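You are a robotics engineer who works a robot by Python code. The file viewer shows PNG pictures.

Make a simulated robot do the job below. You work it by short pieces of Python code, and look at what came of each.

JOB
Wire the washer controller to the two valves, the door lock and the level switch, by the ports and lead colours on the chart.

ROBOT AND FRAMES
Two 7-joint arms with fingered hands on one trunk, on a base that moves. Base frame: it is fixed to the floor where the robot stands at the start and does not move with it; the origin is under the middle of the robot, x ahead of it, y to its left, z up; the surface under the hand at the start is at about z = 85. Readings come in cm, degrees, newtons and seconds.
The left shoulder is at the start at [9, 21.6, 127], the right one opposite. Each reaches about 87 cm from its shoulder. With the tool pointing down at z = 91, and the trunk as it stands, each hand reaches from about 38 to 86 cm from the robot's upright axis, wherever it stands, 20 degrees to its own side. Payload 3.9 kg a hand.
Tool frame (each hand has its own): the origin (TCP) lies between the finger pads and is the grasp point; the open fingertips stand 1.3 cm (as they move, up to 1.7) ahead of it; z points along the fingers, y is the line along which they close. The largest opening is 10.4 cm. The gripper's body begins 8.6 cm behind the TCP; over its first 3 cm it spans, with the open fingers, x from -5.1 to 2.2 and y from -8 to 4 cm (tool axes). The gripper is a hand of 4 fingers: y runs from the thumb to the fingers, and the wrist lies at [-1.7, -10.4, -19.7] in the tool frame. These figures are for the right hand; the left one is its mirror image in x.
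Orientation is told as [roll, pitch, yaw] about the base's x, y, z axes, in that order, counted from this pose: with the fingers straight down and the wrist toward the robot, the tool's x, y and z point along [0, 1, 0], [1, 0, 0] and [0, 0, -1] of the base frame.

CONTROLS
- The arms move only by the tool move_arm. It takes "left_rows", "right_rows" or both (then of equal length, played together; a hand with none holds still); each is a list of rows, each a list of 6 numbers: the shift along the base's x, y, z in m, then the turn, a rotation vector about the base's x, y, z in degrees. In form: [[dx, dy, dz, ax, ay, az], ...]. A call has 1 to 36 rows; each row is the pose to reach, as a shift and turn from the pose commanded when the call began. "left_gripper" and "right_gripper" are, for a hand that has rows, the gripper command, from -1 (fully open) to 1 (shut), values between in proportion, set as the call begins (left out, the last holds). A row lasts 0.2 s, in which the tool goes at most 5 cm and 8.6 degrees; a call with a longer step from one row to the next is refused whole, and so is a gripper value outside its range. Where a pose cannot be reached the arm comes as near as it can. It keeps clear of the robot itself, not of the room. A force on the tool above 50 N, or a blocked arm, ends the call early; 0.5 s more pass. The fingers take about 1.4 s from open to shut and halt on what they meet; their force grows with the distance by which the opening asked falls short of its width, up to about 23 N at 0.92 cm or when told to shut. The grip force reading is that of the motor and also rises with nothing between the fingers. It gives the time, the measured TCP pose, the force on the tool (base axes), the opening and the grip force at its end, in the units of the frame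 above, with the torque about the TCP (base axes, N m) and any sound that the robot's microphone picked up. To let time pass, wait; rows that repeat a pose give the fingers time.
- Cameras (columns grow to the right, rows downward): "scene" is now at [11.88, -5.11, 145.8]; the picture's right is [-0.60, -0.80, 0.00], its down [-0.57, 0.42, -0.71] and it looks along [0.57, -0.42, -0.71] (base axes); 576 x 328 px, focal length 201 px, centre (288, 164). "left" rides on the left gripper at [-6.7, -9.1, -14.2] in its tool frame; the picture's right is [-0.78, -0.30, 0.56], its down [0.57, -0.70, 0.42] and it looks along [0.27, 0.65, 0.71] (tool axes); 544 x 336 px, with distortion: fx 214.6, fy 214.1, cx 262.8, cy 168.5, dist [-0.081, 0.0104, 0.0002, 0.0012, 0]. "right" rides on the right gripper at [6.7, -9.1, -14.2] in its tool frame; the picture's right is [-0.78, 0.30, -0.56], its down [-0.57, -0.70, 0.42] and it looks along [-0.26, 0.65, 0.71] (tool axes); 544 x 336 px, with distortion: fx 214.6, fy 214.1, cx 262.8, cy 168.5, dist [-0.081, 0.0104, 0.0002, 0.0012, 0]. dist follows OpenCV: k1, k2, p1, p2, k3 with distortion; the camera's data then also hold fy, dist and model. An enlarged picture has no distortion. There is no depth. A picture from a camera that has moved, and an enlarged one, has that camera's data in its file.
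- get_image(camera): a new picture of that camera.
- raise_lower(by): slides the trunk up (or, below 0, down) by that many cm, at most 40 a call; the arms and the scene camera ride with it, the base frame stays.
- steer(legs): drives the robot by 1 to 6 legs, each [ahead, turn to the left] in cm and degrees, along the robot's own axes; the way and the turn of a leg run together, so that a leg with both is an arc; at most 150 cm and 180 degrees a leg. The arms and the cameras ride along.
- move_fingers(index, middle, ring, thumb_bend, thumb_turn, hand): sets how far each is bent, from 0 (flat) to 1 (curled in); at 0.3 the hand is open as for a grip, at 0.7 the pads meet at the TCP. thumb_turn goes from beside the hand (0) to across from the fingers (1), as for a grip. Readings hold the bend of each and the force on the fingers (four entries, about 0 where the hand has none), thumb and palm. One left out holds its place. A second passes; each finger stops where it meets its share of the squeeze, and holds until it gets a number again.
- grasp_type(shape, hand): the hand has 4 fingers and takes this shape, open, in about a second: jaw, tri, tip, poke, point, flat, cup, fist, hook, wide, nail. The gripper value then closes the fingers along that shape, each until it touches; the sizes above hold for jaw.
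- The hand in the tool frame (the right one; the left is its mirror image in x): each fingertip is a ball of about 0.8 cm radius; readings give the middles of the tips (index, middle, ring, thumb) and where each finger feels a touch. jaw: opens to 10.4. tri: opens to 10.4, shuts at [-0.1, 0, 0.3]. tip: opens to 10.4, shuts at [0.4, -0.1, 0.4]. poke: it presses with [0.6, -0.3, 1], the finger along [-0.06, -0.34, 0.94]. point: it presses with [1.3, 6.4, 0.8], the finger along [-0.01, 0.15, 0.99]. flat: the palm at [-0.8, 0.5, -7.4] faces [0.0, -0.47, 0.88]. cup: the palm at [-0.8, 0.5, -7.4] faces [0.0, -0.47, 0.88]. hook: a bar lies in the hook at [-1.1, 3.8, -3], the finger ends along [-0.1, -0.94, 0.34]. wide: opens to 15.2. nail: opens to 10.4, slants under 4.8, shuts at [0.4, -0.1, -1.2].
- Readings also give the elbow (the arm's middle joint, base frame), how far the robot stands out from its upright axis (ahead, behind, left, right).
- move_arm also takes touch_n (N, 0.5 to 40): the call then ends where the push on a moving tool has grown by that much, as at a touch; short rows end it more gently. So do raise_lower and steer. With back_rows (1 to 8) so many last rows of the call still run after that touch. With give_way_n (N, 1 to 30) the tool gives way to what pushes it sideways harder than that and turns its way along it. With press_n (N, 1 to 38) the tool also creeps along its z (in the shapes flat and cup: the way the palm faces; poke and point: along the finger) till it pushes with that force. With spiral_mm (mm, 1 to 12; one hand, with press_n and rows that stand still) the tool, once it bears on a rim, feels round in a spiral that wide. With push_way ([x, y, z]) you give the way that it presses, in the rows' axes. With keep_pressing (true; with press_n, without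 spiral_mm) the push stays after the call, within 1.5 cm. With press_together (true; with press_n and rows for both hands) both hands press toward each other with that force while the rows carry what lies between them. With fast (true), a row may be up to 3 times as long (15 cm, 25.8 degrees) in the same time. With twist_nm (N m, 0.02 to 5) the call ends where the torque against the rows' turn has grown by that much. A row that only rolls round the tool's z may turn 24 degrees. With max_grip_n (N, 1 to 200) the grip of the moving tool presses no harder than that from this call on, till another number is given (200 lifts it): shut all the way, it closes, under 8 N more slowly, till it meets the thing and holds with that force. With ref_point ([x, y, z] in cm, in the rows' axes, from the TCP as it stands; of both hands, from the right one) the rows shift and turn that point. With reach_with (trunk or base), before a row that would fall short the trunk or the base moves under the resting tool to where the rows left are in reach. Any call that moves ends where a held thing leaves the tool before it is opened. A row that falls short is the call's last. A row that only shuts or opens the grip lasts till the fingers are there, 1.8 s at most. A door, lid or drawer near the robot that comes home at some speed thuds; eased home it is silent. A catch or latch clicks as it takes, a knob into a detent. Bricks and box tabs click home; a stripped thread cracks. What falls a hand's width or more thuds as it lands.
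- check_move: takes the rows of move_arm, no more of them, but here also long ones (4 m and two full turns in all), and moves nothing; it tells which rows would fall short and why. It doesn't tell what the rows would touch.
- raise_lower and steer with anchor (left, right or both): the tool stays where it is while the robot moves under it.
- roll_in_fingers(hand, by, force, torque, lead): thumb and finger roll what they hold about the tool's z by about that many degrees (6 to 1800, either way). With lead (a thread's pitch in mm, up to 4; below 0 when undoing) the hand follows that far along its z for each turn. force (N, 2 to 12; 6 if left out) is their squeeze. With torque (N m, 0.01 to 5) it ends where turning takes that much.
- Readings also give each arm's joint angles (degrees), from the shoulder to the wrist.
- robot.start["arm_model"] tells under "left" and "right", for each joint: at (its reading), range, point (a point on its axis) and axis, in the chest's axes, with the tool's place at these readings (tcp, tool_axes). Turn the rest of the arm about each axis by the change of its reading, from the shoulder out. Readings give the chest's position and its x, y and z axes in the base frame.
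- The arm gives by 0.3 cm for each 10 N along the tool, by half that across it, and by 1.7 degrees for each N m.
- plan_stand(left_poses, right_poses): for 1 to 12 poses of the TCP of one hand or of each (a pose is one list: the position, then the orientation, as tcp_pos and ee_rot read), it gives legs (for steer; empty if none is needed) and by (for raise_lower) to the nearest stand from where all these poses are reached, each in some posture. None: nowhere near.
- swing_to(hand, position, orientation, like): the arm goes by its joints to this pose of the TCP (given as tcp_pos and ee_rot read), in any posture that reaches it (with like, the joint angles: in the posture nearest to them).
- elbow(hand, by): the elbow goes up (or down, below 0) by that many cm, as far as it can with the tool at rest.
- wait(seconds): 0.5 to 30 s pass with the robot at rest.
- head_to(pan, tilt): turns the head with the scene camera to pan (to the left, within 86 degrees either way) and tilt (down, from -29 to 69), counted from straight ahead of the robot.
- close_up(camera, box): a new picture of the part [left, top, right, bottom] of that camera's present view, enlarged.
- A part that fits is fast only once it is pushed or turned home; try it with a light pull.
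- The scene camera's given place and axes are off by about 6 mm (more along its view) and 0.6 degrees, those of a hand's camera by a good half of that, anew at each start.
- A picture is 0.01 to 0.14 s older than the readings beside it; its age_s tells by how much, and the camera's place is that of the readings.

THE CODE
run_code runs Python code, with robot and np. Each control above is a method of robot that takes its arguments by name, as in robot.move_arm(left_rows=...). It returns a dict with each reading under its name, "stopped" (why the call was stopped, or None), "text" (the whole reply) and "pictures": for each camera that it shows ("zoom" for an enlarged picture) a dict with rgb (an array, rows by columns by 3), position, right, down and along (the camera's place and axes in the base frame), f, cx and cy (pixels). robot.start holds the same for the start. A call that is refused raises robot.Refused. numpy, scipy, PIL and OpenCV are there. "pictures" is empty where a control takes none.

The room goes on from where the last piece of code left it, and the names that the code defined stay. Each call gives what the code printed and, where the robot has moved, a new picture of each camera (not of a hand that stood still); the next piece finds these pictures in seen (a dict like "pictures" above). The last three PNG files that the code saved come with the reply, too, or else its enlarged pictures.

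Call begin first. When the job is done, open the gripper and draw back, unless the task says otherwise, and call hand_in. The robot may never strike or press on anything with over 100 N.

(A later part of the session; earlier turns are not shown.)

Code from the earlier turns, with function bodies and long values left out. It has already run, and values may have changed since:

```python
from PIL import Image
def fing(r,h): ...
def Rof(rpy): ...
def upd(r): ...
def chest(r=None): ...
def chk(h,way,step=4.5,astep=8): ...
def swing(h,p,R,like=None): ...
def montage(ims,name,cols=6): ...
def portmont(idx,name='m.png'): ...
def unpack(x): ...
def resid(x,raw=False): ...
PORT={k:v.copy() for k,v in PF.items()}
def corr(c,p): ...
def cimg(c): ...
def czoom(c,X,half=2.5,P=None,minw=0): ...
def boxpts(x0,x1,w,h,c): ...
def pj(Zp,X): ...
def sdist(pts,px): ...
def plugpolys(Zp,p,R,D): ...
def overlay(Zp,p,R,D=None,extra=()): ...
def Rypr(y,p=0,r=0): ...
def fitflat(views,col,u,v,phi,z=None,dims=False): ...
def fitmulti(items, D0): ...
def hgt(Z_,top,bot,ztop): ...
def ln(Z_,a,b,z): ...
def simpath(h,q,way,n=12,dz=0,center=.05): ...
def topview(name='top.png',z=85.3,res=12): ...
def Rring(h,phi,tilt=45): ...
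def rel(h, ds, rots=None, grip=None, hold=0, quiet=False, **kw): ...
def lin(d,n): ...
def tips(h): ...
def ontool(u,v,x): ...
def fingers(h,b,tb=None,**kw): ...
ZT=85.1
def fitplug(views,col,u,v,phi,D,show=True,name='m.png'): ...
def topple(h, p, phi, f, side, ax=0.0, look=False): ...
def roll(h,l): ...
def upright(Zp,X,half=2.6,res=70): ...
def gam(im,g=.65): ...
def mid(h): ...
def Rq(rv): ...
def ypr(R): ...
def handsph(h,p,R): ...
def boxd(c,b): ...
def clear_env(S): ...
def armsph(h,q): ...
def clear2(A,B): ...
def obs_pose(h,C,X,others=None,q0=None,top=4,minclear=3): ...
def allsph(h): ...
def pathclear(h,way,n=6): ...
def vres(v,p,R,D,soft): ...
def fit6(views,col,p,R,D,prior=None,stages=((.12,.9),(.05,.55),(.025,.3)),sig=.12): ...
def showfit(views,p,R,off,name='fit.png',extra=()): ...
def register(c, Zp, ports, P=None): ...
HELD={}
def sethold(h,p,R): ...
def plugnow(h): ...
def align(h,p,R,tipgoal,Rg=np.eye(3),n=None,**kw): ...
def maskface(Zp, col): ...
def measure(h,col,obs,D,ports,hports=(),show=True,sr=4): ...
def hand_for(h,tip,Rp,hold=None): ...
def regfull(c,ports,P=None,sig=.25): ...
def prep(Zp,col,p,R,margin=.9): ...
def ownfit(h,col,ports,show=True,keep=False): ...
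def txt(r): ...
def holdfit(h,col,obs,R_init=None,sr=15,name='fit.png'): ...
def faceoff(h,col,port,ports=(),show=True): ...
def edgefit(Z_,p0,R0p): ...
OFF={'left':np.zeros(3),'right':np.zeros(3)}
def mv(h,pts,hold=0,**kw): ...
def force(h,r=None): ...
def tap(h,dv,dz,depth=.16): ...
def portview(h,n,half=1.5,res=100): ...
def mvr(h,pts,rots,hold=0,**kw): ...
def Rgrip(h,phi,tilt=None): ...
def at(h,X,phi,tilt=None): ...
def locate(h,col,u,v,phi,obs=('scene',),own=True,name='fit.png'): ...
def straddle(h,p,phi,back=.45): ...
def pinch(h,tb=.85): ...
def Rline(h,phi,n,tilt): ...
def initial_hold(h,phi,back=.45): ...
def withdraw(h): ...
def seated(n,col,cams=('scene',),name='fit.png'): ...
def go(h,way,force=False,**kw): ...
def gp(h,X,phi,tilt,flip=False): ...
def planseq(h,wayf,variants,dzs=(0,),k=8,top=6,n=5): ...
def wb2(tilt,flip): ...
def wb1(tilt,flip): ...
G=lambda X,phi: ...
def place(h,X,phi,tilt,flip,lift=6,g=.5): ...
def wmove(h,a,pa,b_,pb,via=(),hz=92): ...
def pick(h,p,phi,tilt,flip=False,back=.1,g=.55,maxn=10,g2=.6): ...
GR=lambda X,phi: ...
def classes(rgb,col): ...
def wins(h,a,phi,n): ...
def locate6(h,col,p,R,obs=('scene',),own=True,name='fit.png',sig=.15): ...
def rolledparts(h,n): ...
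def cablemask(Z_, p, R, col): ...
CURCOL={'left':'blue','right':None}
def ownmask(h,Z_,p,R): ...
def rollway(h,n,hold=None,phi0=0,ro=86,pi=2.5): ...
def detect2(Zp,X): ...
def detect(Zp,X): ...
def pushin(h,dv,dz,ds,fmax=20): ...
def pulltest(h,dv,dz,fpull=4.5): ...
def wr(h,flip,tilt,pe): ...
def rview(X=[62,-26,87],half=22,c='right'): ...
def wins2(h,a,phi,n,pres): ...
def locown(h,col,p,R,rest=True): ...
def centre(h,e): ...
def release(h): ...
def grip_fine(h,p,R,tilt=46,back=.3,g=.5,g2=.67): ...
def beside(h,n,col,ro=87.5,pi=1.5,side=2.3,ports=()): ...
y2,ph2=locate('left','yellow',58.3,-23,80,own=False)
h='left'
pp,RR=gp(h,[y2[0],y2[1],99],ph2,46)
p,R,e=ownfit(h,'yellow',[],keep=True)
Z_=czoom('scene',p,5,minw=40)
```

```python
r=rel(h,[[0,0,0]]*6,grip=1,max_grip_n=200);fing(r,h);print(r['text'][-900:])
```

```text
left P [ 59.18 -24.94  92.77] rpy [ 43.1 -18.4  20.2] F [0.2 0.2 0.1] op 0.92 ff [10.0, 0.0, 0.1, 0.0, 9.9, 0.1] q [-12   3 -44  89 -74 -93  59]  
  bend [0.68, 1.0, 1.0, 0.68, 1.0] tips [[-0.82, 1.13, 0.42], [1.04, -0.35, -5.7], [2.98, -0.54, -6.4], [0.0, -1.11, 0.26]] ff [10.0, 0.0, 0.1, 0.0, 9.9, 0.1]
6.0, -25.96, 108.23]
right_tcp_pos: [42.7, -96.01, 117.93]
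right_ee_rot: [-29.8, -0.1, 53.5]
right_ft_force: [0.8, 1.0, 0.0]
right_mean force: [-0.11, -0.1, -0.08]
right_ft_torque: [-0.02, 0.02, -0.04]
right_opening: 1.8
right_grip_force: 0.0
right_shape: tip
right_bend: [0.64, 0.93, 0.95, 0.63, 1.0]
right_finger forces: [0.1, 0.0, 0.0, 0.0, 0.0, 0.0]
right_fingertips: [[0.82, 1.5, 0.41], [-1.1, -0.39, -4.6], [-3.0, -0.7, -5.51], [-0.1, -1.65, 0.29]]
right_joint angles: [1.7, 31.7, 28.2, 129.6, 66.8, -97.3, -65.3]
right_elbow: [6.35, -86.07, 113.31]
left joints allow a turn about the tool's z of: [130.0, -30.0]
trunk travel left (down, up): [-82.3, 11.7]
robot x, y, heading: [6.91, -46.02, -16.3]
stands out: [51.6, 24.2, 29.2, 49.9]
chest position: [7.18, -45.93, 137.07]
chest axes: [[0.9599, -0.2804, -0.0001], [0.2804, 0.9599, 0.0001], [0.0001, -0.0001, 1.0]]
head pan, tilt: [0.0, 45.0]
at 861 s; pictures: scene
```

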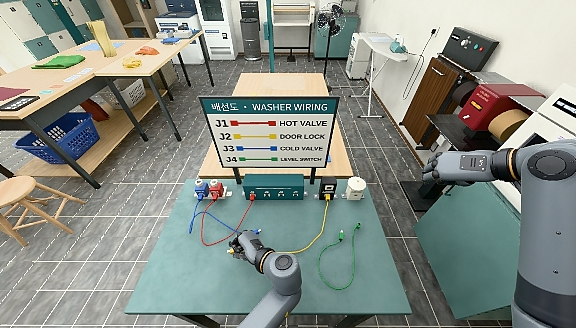

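```python
r=rel(h,lin([0,0,-5.6],5),hold=1,quiet=True)
r=rel(h,[[0,0,0]]*5,grip=.9,max_grip_n=200);fing(r,h)
r=rel(h,[[0,0,0]]*7,grip=1,max_grip_n=200);fing(r,h)
p,R,e=ownfit(h,'yellow',[])
```

```text
left P [ 58.99 -24.82  87.15] rpy [ 43.1 -18.4  20.2] F [ 0.3 -0.3 -0.3] op 0.99 ff [5.1, 0.0, 0.1, 0.0, 5.2, 0.1] q [-10   2 -44  77 -73 -90  68]  
  bend [0.67, 0.99, 1.0, 0.67, 1.0] tips [[-0.84, 1.2, 0.38], [1.12, -0.38, -5.53], [2.99, -0.51, -6.16], [-0.01, -1.27, 0.27]] ff [5.1, 0.0, 0.1, 0.0, 5.2, 0.1]
left P [ 58.99 -24.82  87.15] rpy [ 43.1 -18.4  20.2] F [ 0.  -0.1 -0.2] op 0.81 ff [9.6, 0.1, 0.1, 0.0, 9.7, 0.0] q [-10   2 -44  77 -73 -90  68]  
  bend [0.68, 1.0, 1.0, 0.68, 1.0] tips [[-0.84, 1.02, 0.39], [1.05, -0.29, -5.69], [3.0, -0.44, -6.43], [0.04, -1.11, 0.27]] ff [9.6, 0.1, 0.1, 0.0, 9.7, 0.0]
  moved in hand [ 0.26 -0.08 -0.05] [-0.83 -2.99  0.59] edge 3.63
  tip-port [ 59.13 -22.34  86.33] ypr [96.24 -0.65  1.95]
at 866 s; pictures: scene, left, fit.png
```

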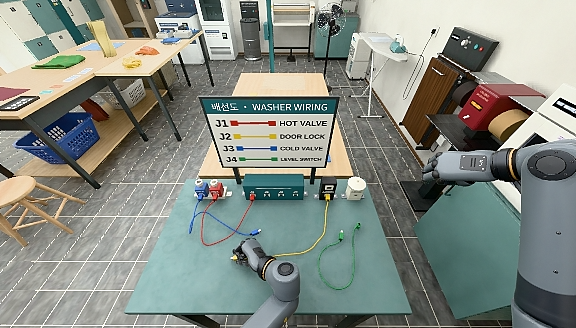

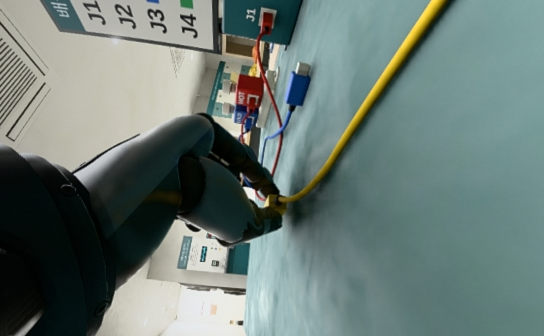

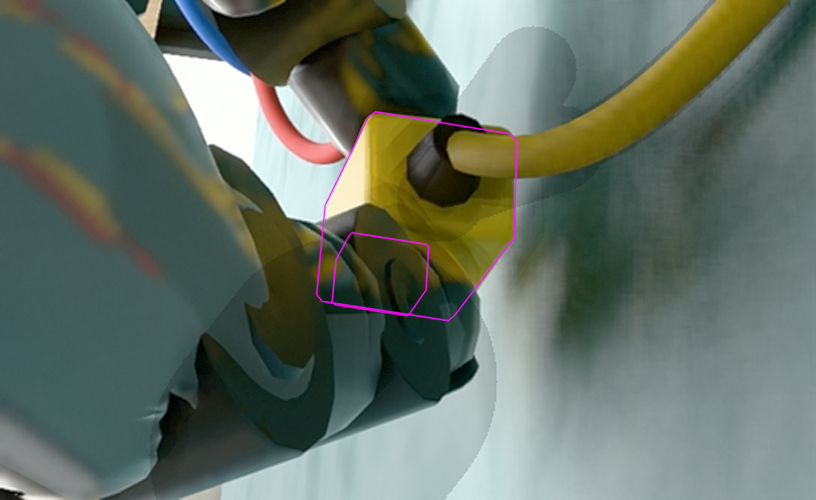

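```python
r=rel(h,lin([0,0,-.7],8),touch_n=1.5,quiet=True);print(tips(h)[[0,3],2])
r=rel(h,[[0,0,.08]]*6,grip=.5,quiet=True);print(tips(h)[[0,3],2],r['left_finger forces'],r['left_opening'])
r=rel(h,[[0,0,0]]*8,grip=1,max_grip_n=200);fing(r,h);print(mid(h))
p,R,e=ownfit(h,'yellow',[])
```

```text
left P [ 59.11 -24.94  86.55] rpy [ 43.1 -18.4  20.2] F [-0.6  0.  -0.2] op 0.81 ff [9.5, 0.0, 0.1, 0.1, 9.5, 0.0] q [-10   2 -44  76 -73 -90  69] STOP stopped in row 8 (left hand): the force on the tool changed by as much as was asked; the commanded pose now lies on the row's line, as far along as the tool got
[86.06 86.06]
[86.68 86.07] [0.0, 0.0, 0.0, 0.1, 5.7, 0.0] 2.36
left P [ 59.05 -24.85  86.8 ] rpy [ 43.2 -18.3  20.1] F [-0.1  0.1  1. ] op 0.33 ff [25.9, 0.1, 0.1, 0.1, 25.8, 0.0] q [-10   2 -44  76 -73 -90  69]  
  bend [0.69, 1.0, 1.0, 0.69, 1.0] tips [[-0.81, 1.03, 0.41], [1.05, -0.18, -5.77], [2.95, -0.41, -6.46], [0.44, -1.01, 0.2]] ff [25.9, 0.1, 0.1, 0.1, 25.8, 0.0]
[ 59.13 -24.74  86.47]
  moved in hand [-0.05 -0.01 -0.13] [ 0.32  1.12 -0.22] edge 2.48
  tip-port [ 58.92 -22.29  85.97] ypr [95.27 -2.27  6.04]
at 873 s; pictures: scene, left, fit.png
```

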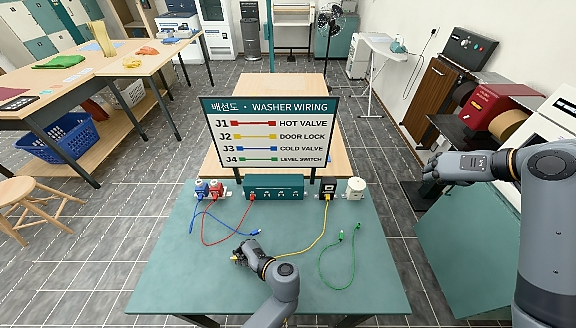

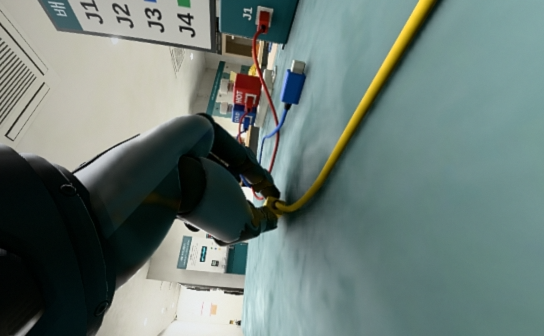

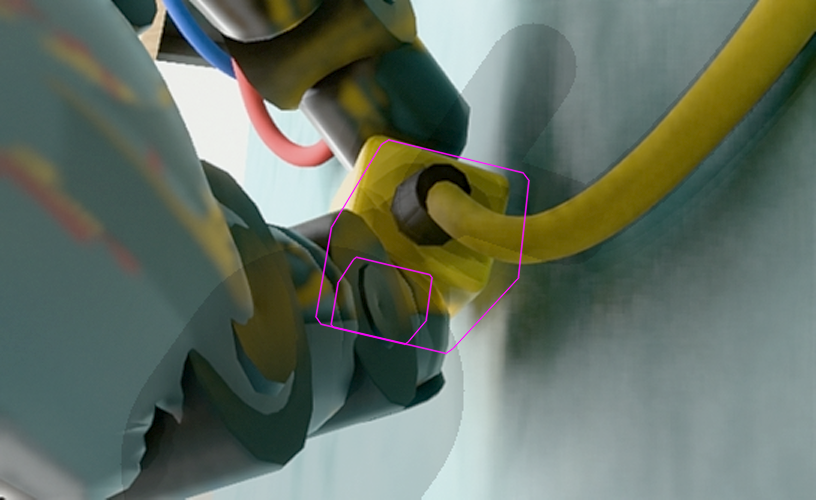

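```python
r=rel(h,lin([.5,-1,5],4),hold=1);fing(r,h);print(r['left_touch'])
p0,R0p=plugnow(h)
p,R,off=holdfit(h,'yellow',['scene'],R_init=R0p@Rypr(0,0,12),sr=25)
```

```text
left P [ 59.56 -25.82  91.62] rpy [ 43.2 -18.2  20. ] F [-0.1 -0.3 -0.3] op 0.42 ff [25.8, 0.0, 0.1, 0.1, 25.9, 0.1] q [-11   1 -44  85 -74 -93  61]  
  bend [0.69, 1.0, 1.0, 0.68, 1.0] tips [[-0.81, 1.03, 0.41], [1.05, -0.18, -5.77], [2.95, -0.41, -6.46], [0.1, -1.1, 0.39]] ff [25.8, 0.0, 0.1, 0.1, 25.9, 0.1]
[[-0.6, 0.57, 0.36], None, None, [-0.08, -0.58, 0.29]]
plug [ 59.8  -25.34  90.87] ypr [92.17  4.68  1.96] cost 396 off [[0.09, 0.05, -0.05], [0.0, -0.05, 0.04]] pinch in plug frame [-0.46 -0.92  0.3 ] [-0.52  1.39  0.16]
at 874 s; pictures: scene, left, fit.png
```

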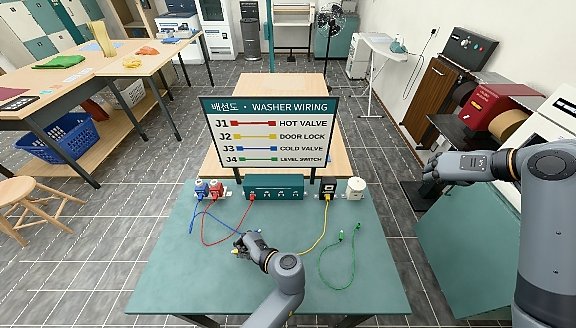

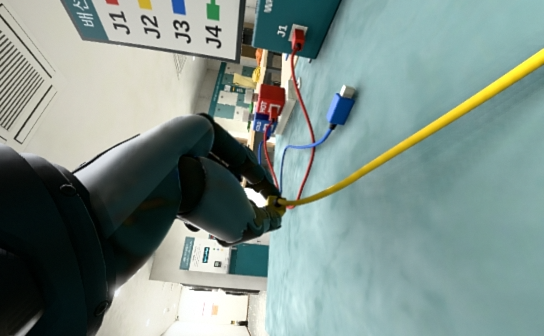

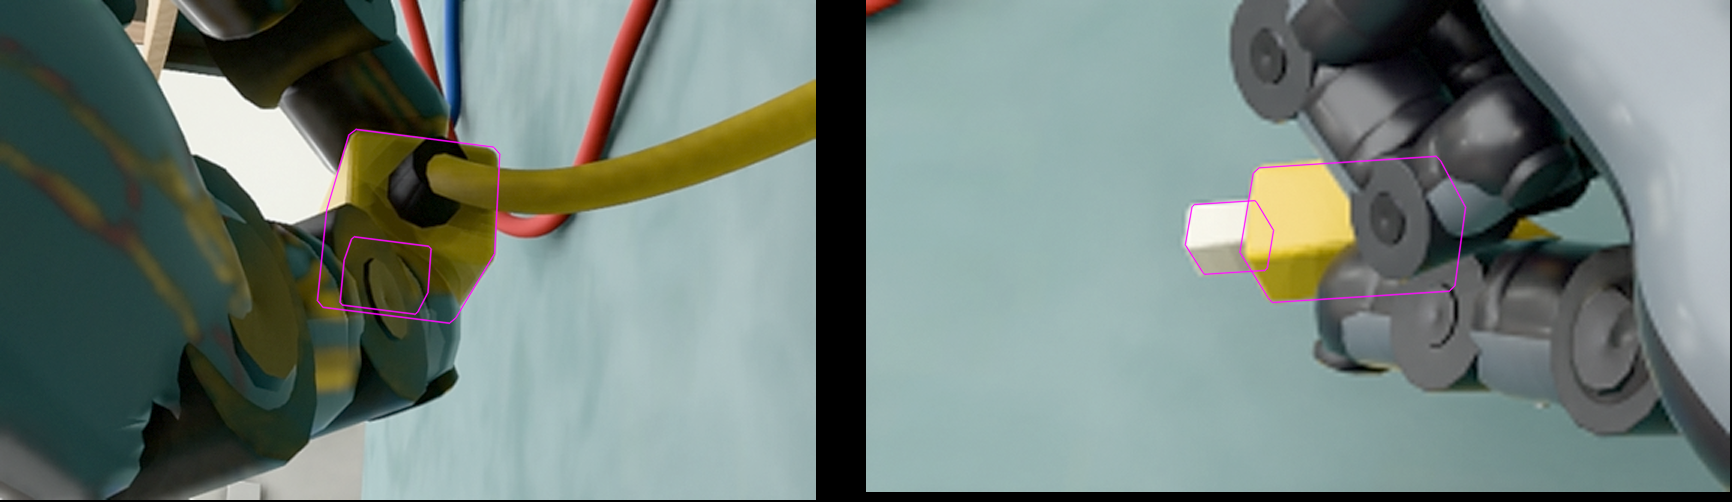

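```python
print(HELD[h]);rolledparts(h,'J2')
W=[hand_for(h,[66,-32,94],Rypr(50,0,5))]+rollway(h,'J2',phi0=50,ro=87,pi=1.5)
o=pathclear(h,W);print(o[:,1].round());chk(h,W)
```

```text
(array([-0.33,  0.22,  0.93]), array([[ 0.57,  0.45,  0.68],
       [ 0.26, -0.89,  0.37],
       [ 0.78, -0.03, -0.63]]))
  idxPIP [-4.26 -3.2  -2.79]  idxMCP [-8.19 -6.45 -2.74]  ringPIP [-2.21 -5.55  0.79]  ringMCP [-5.64 -9.23 -0.44]  cam [-19.15  -1.78   5.88]
err 0.0 margin 26 hand-env 0.7 arm-env 11.8 other 28.5 q_end [ 31.  12. -70.  66. -23. -69. -41.]
[26. 28. 30. 33. 35. 38. 40. 42. 44. 44. 44. 43. 44. 44. 45. 46. 47. 48.
 49. 47. 44. 42. 40. 39. 38. 38. 37. 36. 36. 35.]
every row is in reach
left fingertips at the last pose, as now bent (base frame): [[66.8, -55.9, 89.6], [61.6, -59.2, 92.1], [61.7, -60.9, 93.2], [66.8, -55.7, 91.9]]
at 874 s; pictures: scene
```

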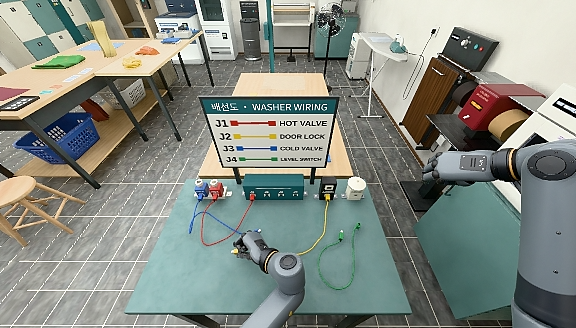

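```python
go(h,W[:4],step=2.5,astep=6,hold=1)
p,R,e=ownfit(h,'yellow',[]);rview([70,-40,87],18,'right')
```

```text
left P [ 76.81 -35.38  93.13] rpy [ 79.7  61.4 -60.3] F [-0.  -0.2 -0.1] op 0.42 ff [25.4, 0.0, 0.1, 0.0, 25.4, 0.0] q [ 33  18 -77  78 -18 -78 -39]  
  moved in hand [0.04 0.22 0.15] [ 0.22  0.02 -0.09] edge 3.63
  tip-port [ 79.61 -34.47  92.79] ypr [-0.41  1.65 87.05]
at 880 s; pictures: scene, left, fit.png, v.png
```

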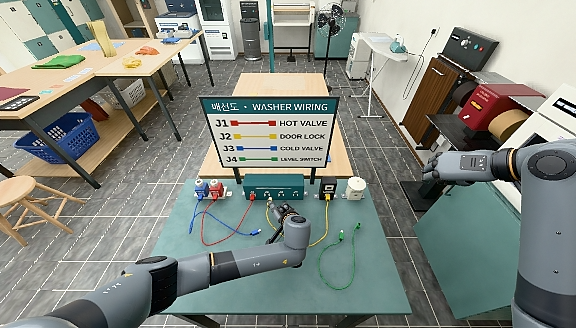

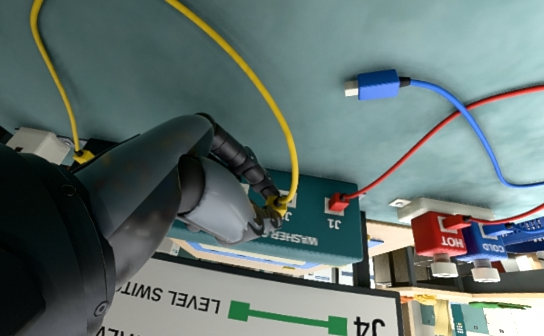

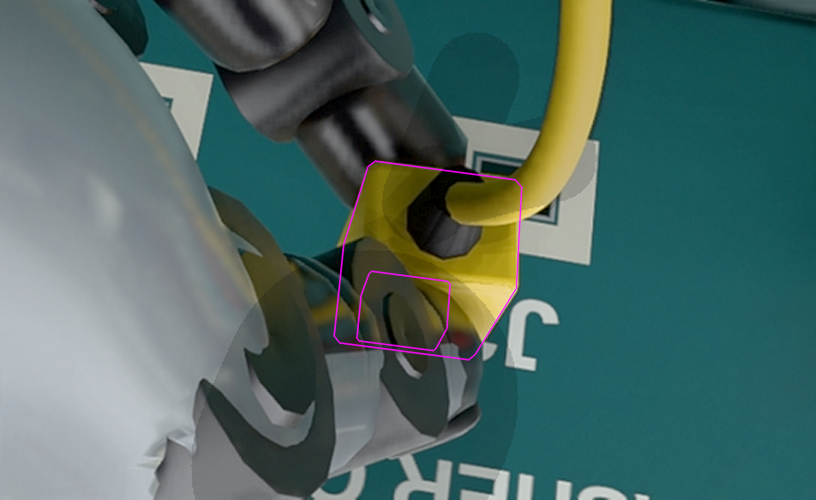

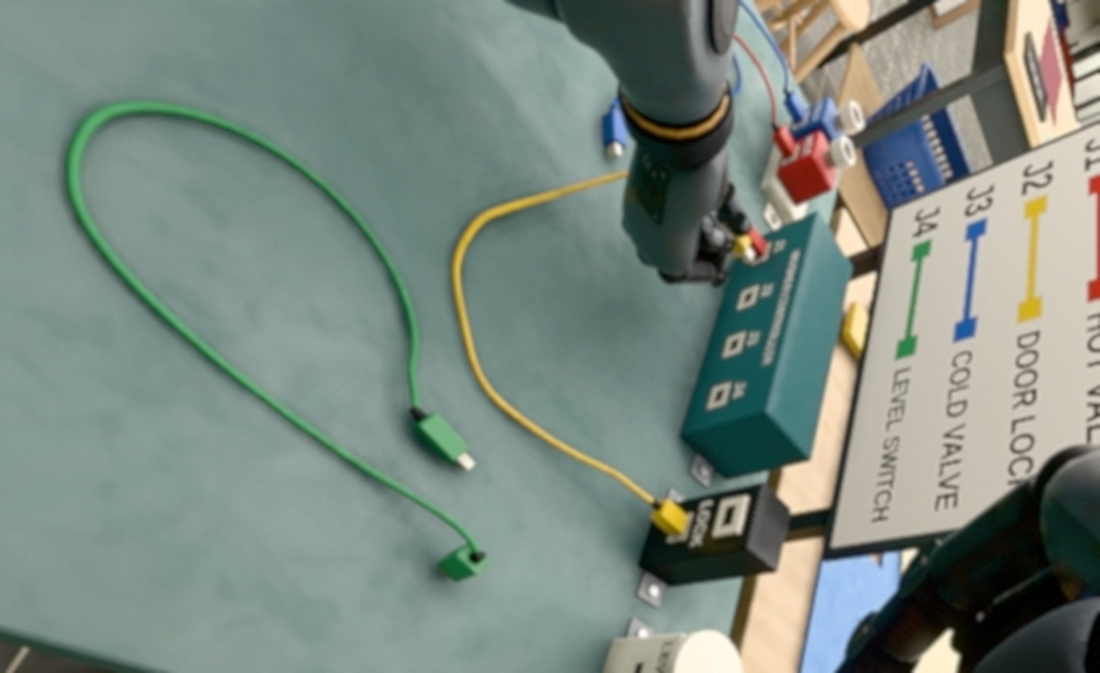

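```python
CURCOL['left']=None
p,R,e=beside(h,'J2','yellow',ro=89,pi=1,side=2.1)
d=np.array([-.55,-2.0,0])-e
r=rel(h,lin(d,3),hold=1,quiet=True)
r=rel(h,lin([1.2,0,0],22),touch_n=2.2)
print(force(h))
e=faceoff(h,'yellow','J2')
```

```text
left P [ 80.16 -35.6   89.9 ] rpy [ 82.9  62.9 -57.2] F [-0.4  0.3 -0. ] op 0.42 ff [25.5, 0.1, 0.0, 0.1, 25.4, 0.0] q [ 36  12 -78  62 -17 -70 -36]  
   detect2 [ 0.    0.09 -0.07] 0.83 full [ 0.    0.18 -0.07] 0.7
  reg left [ 0.03 -0.07  0.05] [('J2', [0.04, -0.08, 0.06])]
  moved in hand [0.05 0.33 0.22] [ 1.04  0.09 -0.39] edge 3.61
  tip-port [-1.   -1.93  0.57] ypr [-0.38  1.23 89.93]
left P [ 81.06 -35.6   89.19] rpy [ 83.   62.9 -57.2] F [0.1 0.9 0.1] op 0.42 ff [25.6, 0.0, 0.1, 0.1, 25.6, 0.1] q [ 37  10 -78  57 -17 -68 -35] STOP stopped in row 11 (left hand): the force on the tool changed by as much as was asked; the commanded pose now lies on the row's line, as far along as the tool got
[0.06 0.85 0.1 ]
   detect2 [ 0.    0.06 -0.12] 0.89 full [ 0.    0.12 -0.12] 0.87
  reg left [ 0.04 -0.04  0.09] [('J2', [0.04, -0.05, 0.11])]
  moved in hand [0.06 0.26 0.24] [ 1.34  0.13 -0.51] edge 3.55
  tip-port [-0.08 -1.98 -0.08] ypr [-0.57  1.23 90.26]
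  on the face [ 0.   -1.97 -0.1 ]
at 887 s; pictures: scene, left, fit.png
```

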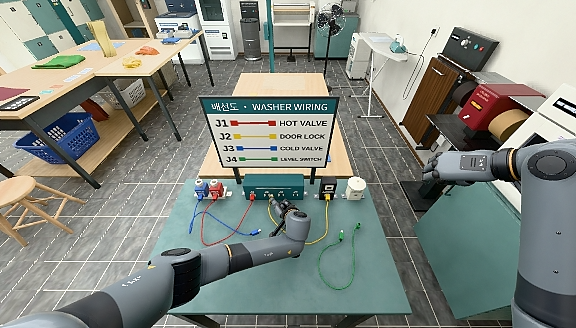

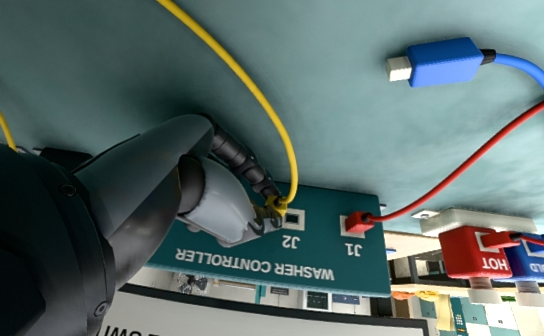

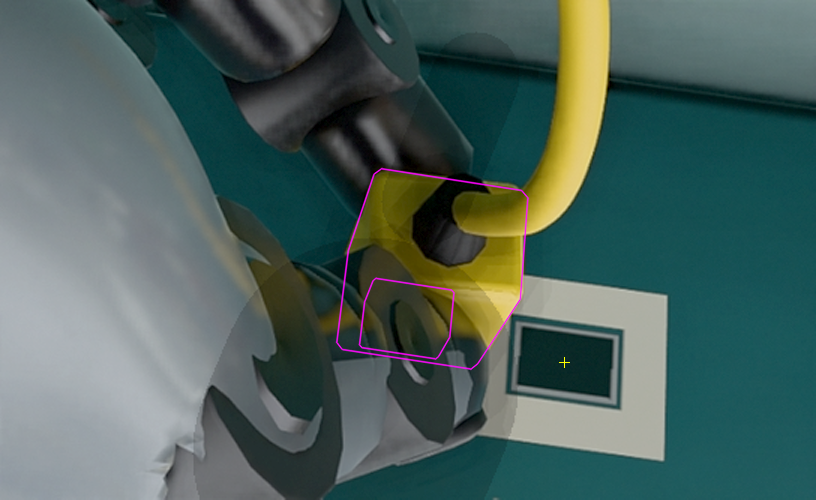

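```python
def confirm(h,e,maxd=.8):
    OFF[h]=np.array([0,e[1],e[2]]);d=0
    while d<maxd:
        d+=.1;mv(h,[[d,e[1],e[2]]],hold=4);f=force(h);print('  %.1f'%d,f)
        if f[0]<-2: break
    d0=d+(f[0]+.8)/16;mv(h,[[d0,e[1],e[2]]],hold=2);OFF[h][0]=0;print('zero at',round(d0,2))
confirm(h,e)
e=faceoff(h,'yellow','J2')
centre(h,e);print(tap(h,0,0,.25))
r=pushin(h,0,0,[.4,.55,.7],fmax=9.5)
```

```text
0.1 [-2.3  -0.37 -1.02]
zero at 0.01
   detect2 [ 0.    0.   -0.19] 0.88 full [ 0.    0.06 -0.19] 0.84
  reg left [0.05 0.01 0.15] [('J2', [0.05, 0.01, 0.17])]
  moved in hand [0.05 0.12 0.16] [-0.04 -0.    0.01] edge 3.40
  tip-port [ 0.06 -1.91 -0.06] ypr [-0.07  1.   88.82]
  on the face [ 0.   -1.92 -0.04]
free [-0.42  0.09 -0.3 ]
[-4.98  0.28  0.29]
d 0.40 [-7.2  0.4  0.2] op 0.43 ff [24.8, 0.0, 0.0, 0.0, 25.3, 0.1] None
d 0.55 [-9.4  0.2  0.2] op 0.43 ff [25.0, 0.0, 0.0, 0.1, 25.9, 0.0] None
d 0.70 [-12.3   0.    1.1] op 0.45 ff [25.1, 0.0, 0.1, 0.0, 26.3, 0.1] None
at 896 s; pictures: scene, left, fit.png
```

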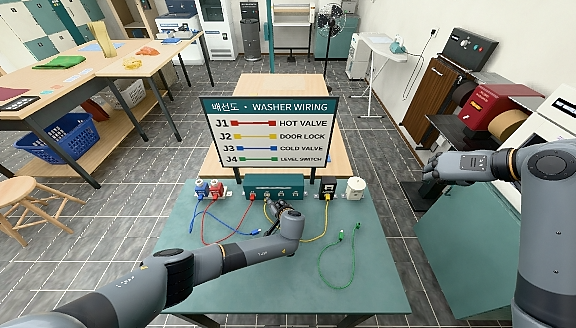

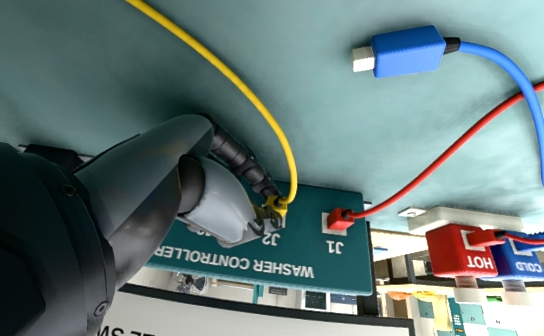

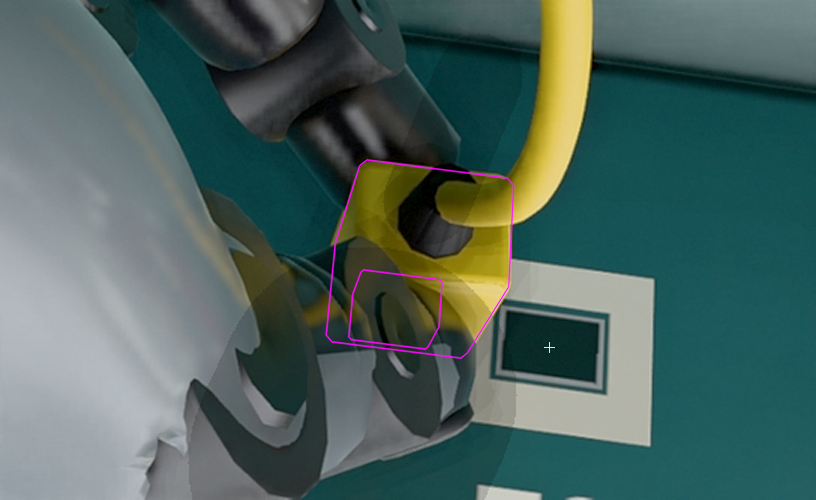

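```python
mv(h,[[.35,0,0],[0,0,0]])
for dv,dz in [(.2,0),(0,-.2),(0,.2),(.2,-.2),(.2,.2),(-.2,0)]:
    print((dv,dz),tap(h,dv,dz,.3))
```

```text
(0.2, 0) [-3.49 -0.26 -1.62]
(0, -0.2) [-3.04  0.15  0.13]
(0, 0.2) [-4.25 -0.37 -0.3 ]
(0.2, -0.2) [-2.77 -0.51  0.4 ]
(0.2, 0.2) [-3.62  0.03 -0.13]
(-0.2, 0) [-4.19  0.45 -0.55]
at 910 s; pictures: scene
```

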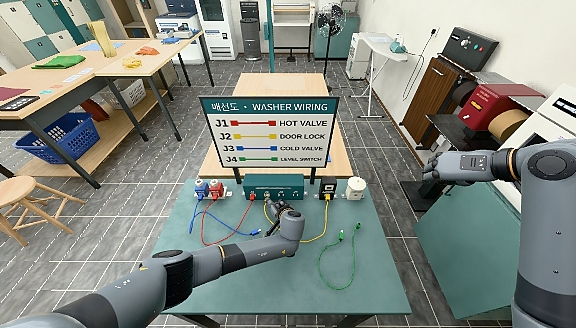

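```python
dv,dz=.12,-.17
print(tap(h,dv,dz,.3))
r=pushin(h,dv,dz,[.45,.6,.75,.9],fmax=11)
```

```text
[-3.53 -0.09 -0.13]
d 0.45 [-5.4 -0.2  0.1] op 0.44 ff [25.0, 0.0, 0.0, 0.0, 25.7, 0.1] None
d 0.60 [-7.6  0.4  0.4] op 0.44 ff [25.4, 0.1, 0.1, 0.1, 26.1, 0.0] None
d 0.75 [-8.7 -0.4  0.2] op 0.44 ff [25.6, 0.0, 0.1, 0.0, 26.3, 0.1] None
d 0.90 [-9.6 -0.3  0.7] op 0.44 ff [25.7, 0.0, 0.0, 0.1, 26.9, 0.0] None
at 915 s; pictures: scene, left
```

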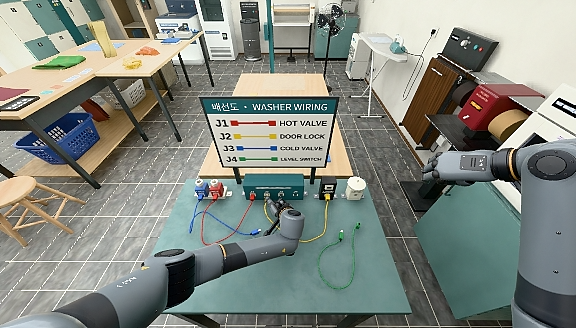

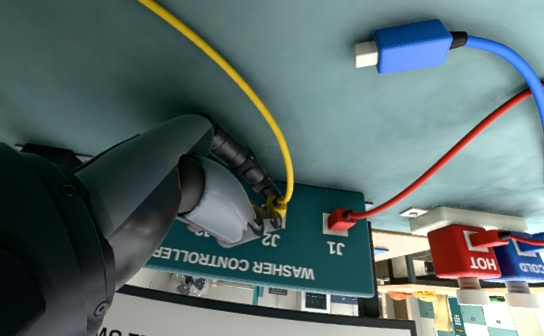

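```python
r=pushin(h,dv,dz,[1.1,1.3,1.5,1.7,1.85,2.0,2.15],fmax=19.5)
if r.get('heard'): ok=pulltest(h,dv,dz)
def sceneport(n):
    Z_=czoom('scene',PORT[n]-[1.3,0,0],3,minw=36)
    Image.fromarray(gam(overlay(Z_,PORT[n]-[1.3,0,0],Rypr(0,0,90)),.7)).save('v.png')
sceneport('J2')
```

```text
d 1.10 [-11.6  -0.6   0.6] op 0.44 ff [25.9, 0.0, 0.0, 0.0, 27.4, 0.0] None
d 1.30 [-14.9  -0.7   0.7] op 0.44 ff [26.0, 0.0, 0.1, 0.0, 28.2, 0.0] None
d 1.50 [-17.2  -0.8   1.6] op 0.45 ff [26.4, 0.0, 0.1, 0.0, 29.0, 0.1] None
d 1.70 [-14.4   0.4   1.9] op 0.48 ff [24.3, 0.1, 0.1, 0.0, 26.1, 0.0] snap
d 1.45 [-9.4  2.1  1.6] None
d 1.20 [-5.2  1.5  0.6] None
d 0.95 [-1.7  1.   0.4] None
d 0.83 [1.  0.3 0.4] None
d 0.71 [4.  0.1 0.6] None
d 0.59 [ 4.9 -0.2  1.4] None
HOLDS; rest at 0.87 [ 2.82 -0.92  1.23]
at 924 s; pictures: scene, left, v.png
```

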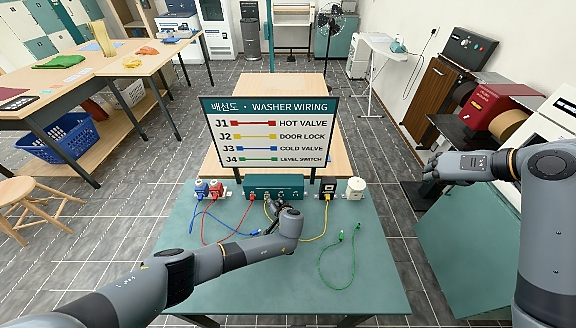

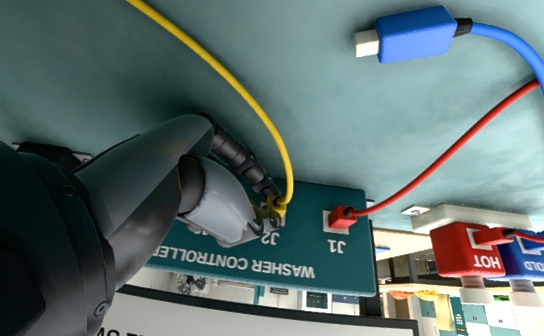

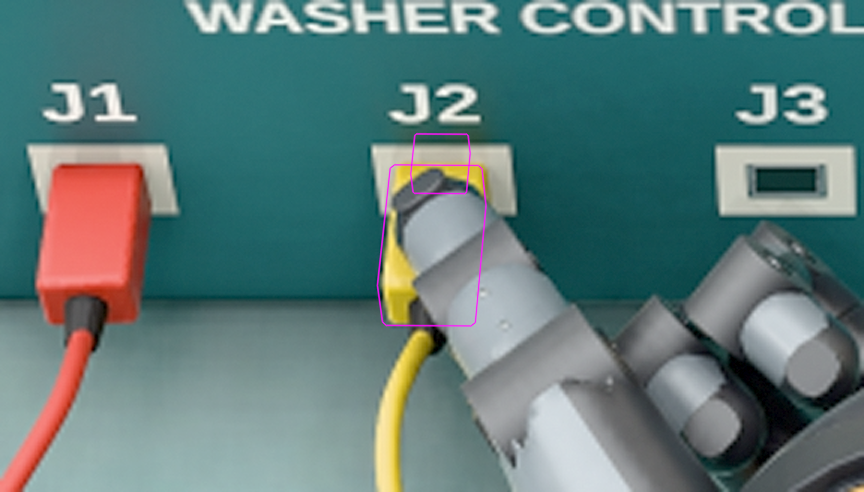

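```python
mv(h,[[.97,dv,dz]],hold=1)
release(h);seated('J2','yellow',('left',),name='v.png')
rel(h,lin([-5,0,7],4),quiet=True)
W=[(np.array([68,-5,108.]),Rof([40,0,-90]))];pathclear(h,W);go(h,W,step=3.5,astep=7,hold=1)
topview()
p,R,off=locate6('left','blue',np.array([69.2,-29.3,85.9]),Rypr(-70,0,10))
```

```text
left P [ 80.96 -36.75  88.99] rpy [ 82.7  62.8 -57.3] F [ 0.5 -0.6  2.9] op 1.75 ff [2.3, 0.1, 0.1, 0.0, 0.1, 0.0] q [ 37   7 -78  55 -18 -68 -35]  
left P [ 76.79 -37.08  94.84] rpy [ 82.7  62.8 -57.1] F [-0.7  0.1 -0.9] op 1.82 ff [0.0, 0.0, 0.0, 0.1, 0.0, 0.0] q [ 34  15 -76  77 -18 -81 -41]  
err 0.0 margin 8 hand-env 12.9 arm-env 23.5 other 31.8 q_end [ -28.   88.   11.  118.  125.  -35. -110.]
left P [ 68.15  -5.04 108.06] rpy [ 40.1   0.5 -89.8] F [-0.2 -0.3 -0.5] op 1.82 ff [0.1, 0.0, 0.0, 0.1, 0.0, 0.1] q [ -31   94   12  118  132  -32 -114]  
plug [ 68.57 -29.08  86.29] ypr [-65.14   1.29   3.4 ] cost 135 off [[-0.09, 0.27, -0.11], [0.09, -0.27, 0.11]] lowest 85.44
at 935 s; pictures: scene, left, v.png, top.png, fit.png
```

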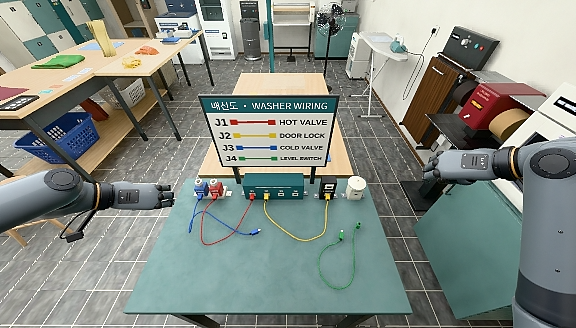

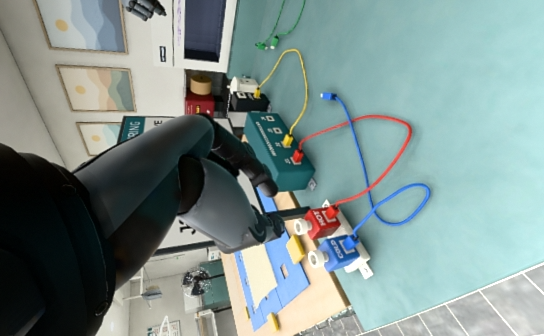

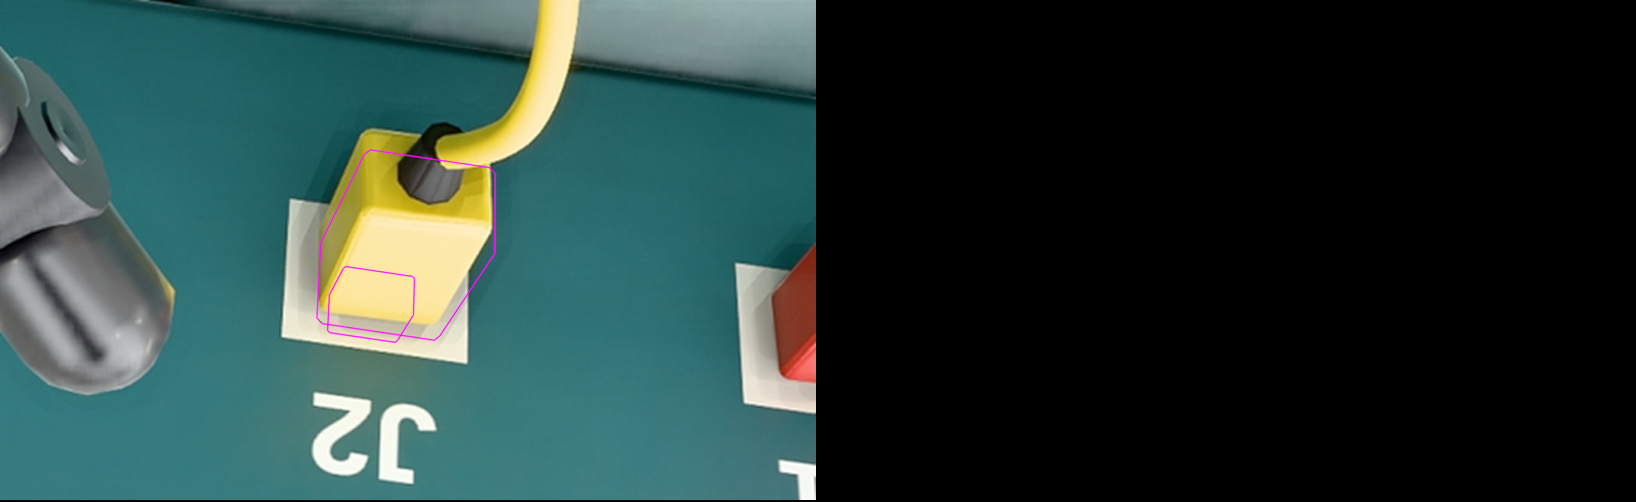

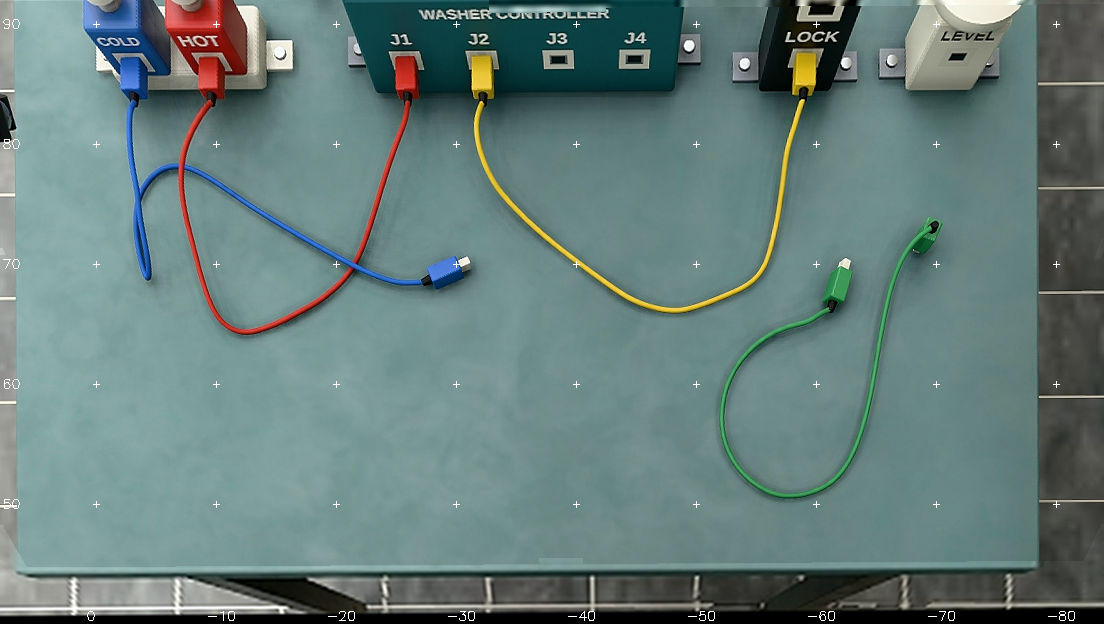

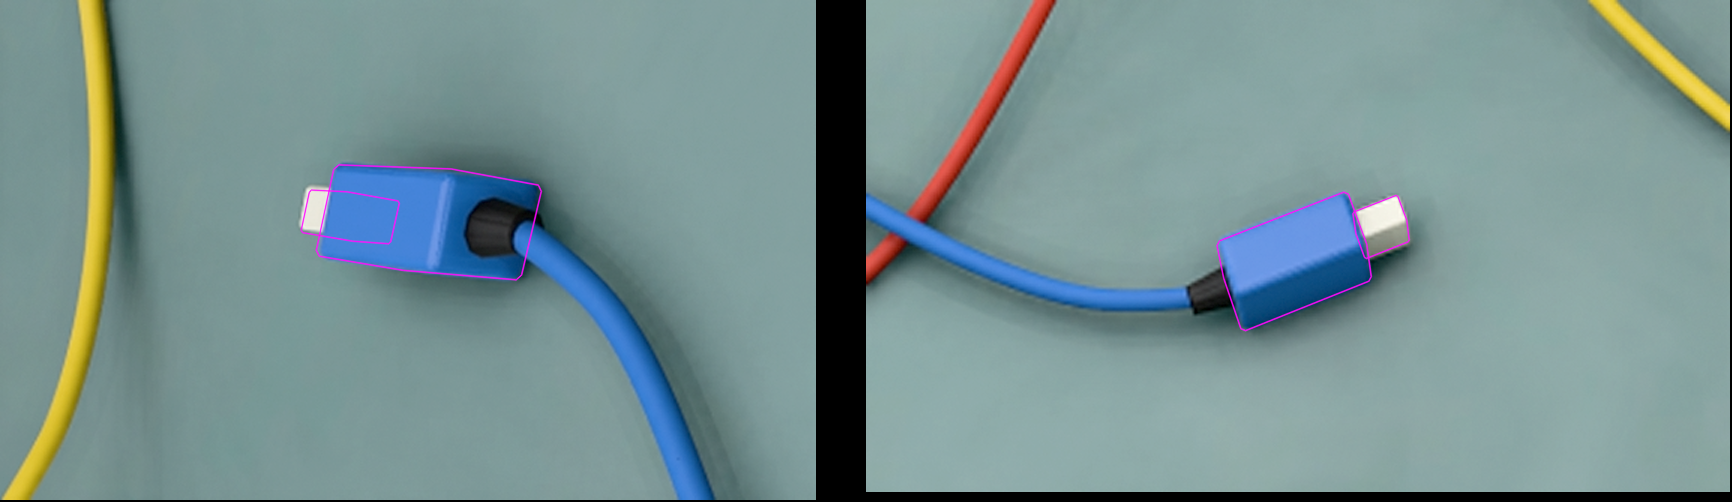

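```python
b1,phb=locate('left','blue',68.9,-29.3,-66,own=False)
o=planseq('left',wins2('left',b1[:2],phb,'J3',([69,-30,94],-60,-15)),[(45,)],dzs=(0,-6,-12),top=8)
```

```text
plug [ 68.92 -29.28  85.9 ] -66.9 cost 38
29 (45,) -6 [ 48  60 -82  75 -21  71  14] [  71   13 -110   71   31  -71  -20]
28 (45,) 0 [ 43  52 -79  63 -26  74  10] [  60    5 -105   54   22  -66  -24]
20 (45,) -12 [  22   44  -17   96  116  -90 -120] [ 44  10 -67  74  -4 -84 -52]
18 (45,) 0 [  22   35  -22   79  108  -90 -136] [ 36  -5 -60  44 -21 -64 -48]
11 (45,) -6 [ 32  51 -52  70 -45  80  25] [  77   11 -117   72   37  -68  -15]
5 (45,) -12 [ 39  62 -61  80 -35  75  27] [  92   14 -122   84   47  -67  -10]
at 935 s; pictures: fit.png
```

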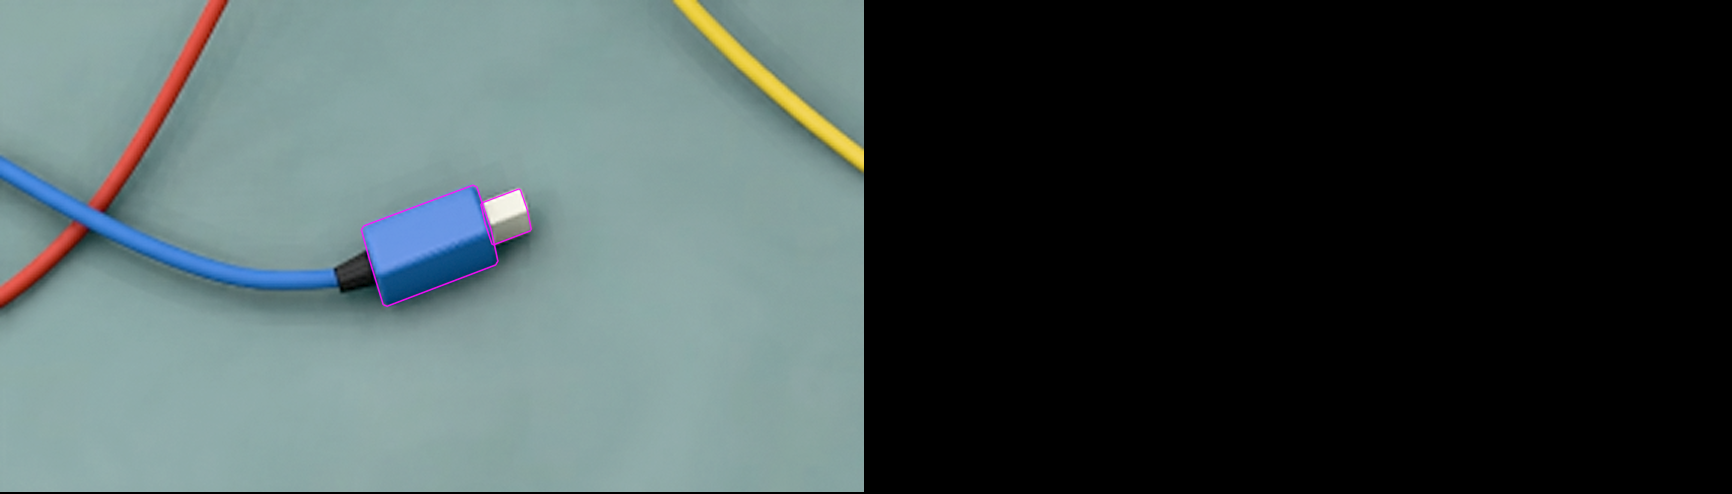

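```python
r=upd(robot.raise_lower(by=-5));print(chest()[0])
pp,RR=gp(h,[b1[0],b1[1],100],phb,44)
swing(h,pp,RR,like=[48,62,-82,80,-21,71,14])
p_,R_=gp(h,[b1[0],b1[1],86.3],phb,44);print([(c.round(1).tolist(),round(c[2]-r_-ZT,1)) for c,r_ in handsph(h,p_,R_)])
go(h,[gp(h,[b1[0],b1[1],92],phb,44)],hold=1)
p,R=locown(h,'blue',b1,Rypr(phb))
```

```text
[  7.07 -45.99 131.95]
left P [ 69.14 -29.35 100.6 ] rpy [  41.2  -17.7 -143.1] F [0.  0.2 0.1] op 1.82 ff [0.0, 0.0, 0.0, 0.0, 0.1, 0.1] q [ 50  65 -79  81 -23  70  20]  
[([67.0, -30.0, 86.9], np.float64(0.6)), ([70.1, -27.8, 85.7], np.float64(-0.6)), ([64.6, -28.8, 89.9], np.float64(3.5)), ([67.5, -29.0, 90.3], np.float64(3.9)), ([69.2, -29.6, 91.7], np.float64(5.3)), ([64.2, -25.1, 93.1], np.float64(6.6)), ([67.2, -27.0, 95.7], np.float64(9.2)), ([68.3, -22.6, 94.3], np.float64(5.2)), ([70.4, -23.2, 88.6], np.float64(1.7)), ([71.1, -19.4, 90.8], np.float64(3.5)), ([70.7, -17.8, 96.2], np.float64(6.8)), ([73.9, -11.1, 98.9], np.float64(8.8)), ([68.9, -11.4, 90.1], np.float64(2.4)), ([70.0, -8.2, 92.6], np.float64(5.3))]
left P [ 68.86 -29.38  92.54] rpy [  41.4  -17.8 -143.8] F [-0.1  0.8  0.4] op 1.82 ff [0.0, 0.0, 0.0, 0.0, 0.0, 0.0] q [ 46  56 -82  69 -24  72  12]  
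plug [ 68.86 -28.87  85.99] ypr [-66.82   1.55   2.25] cost 54
at 941 s; pictures: scene, right, left, fit.png
```

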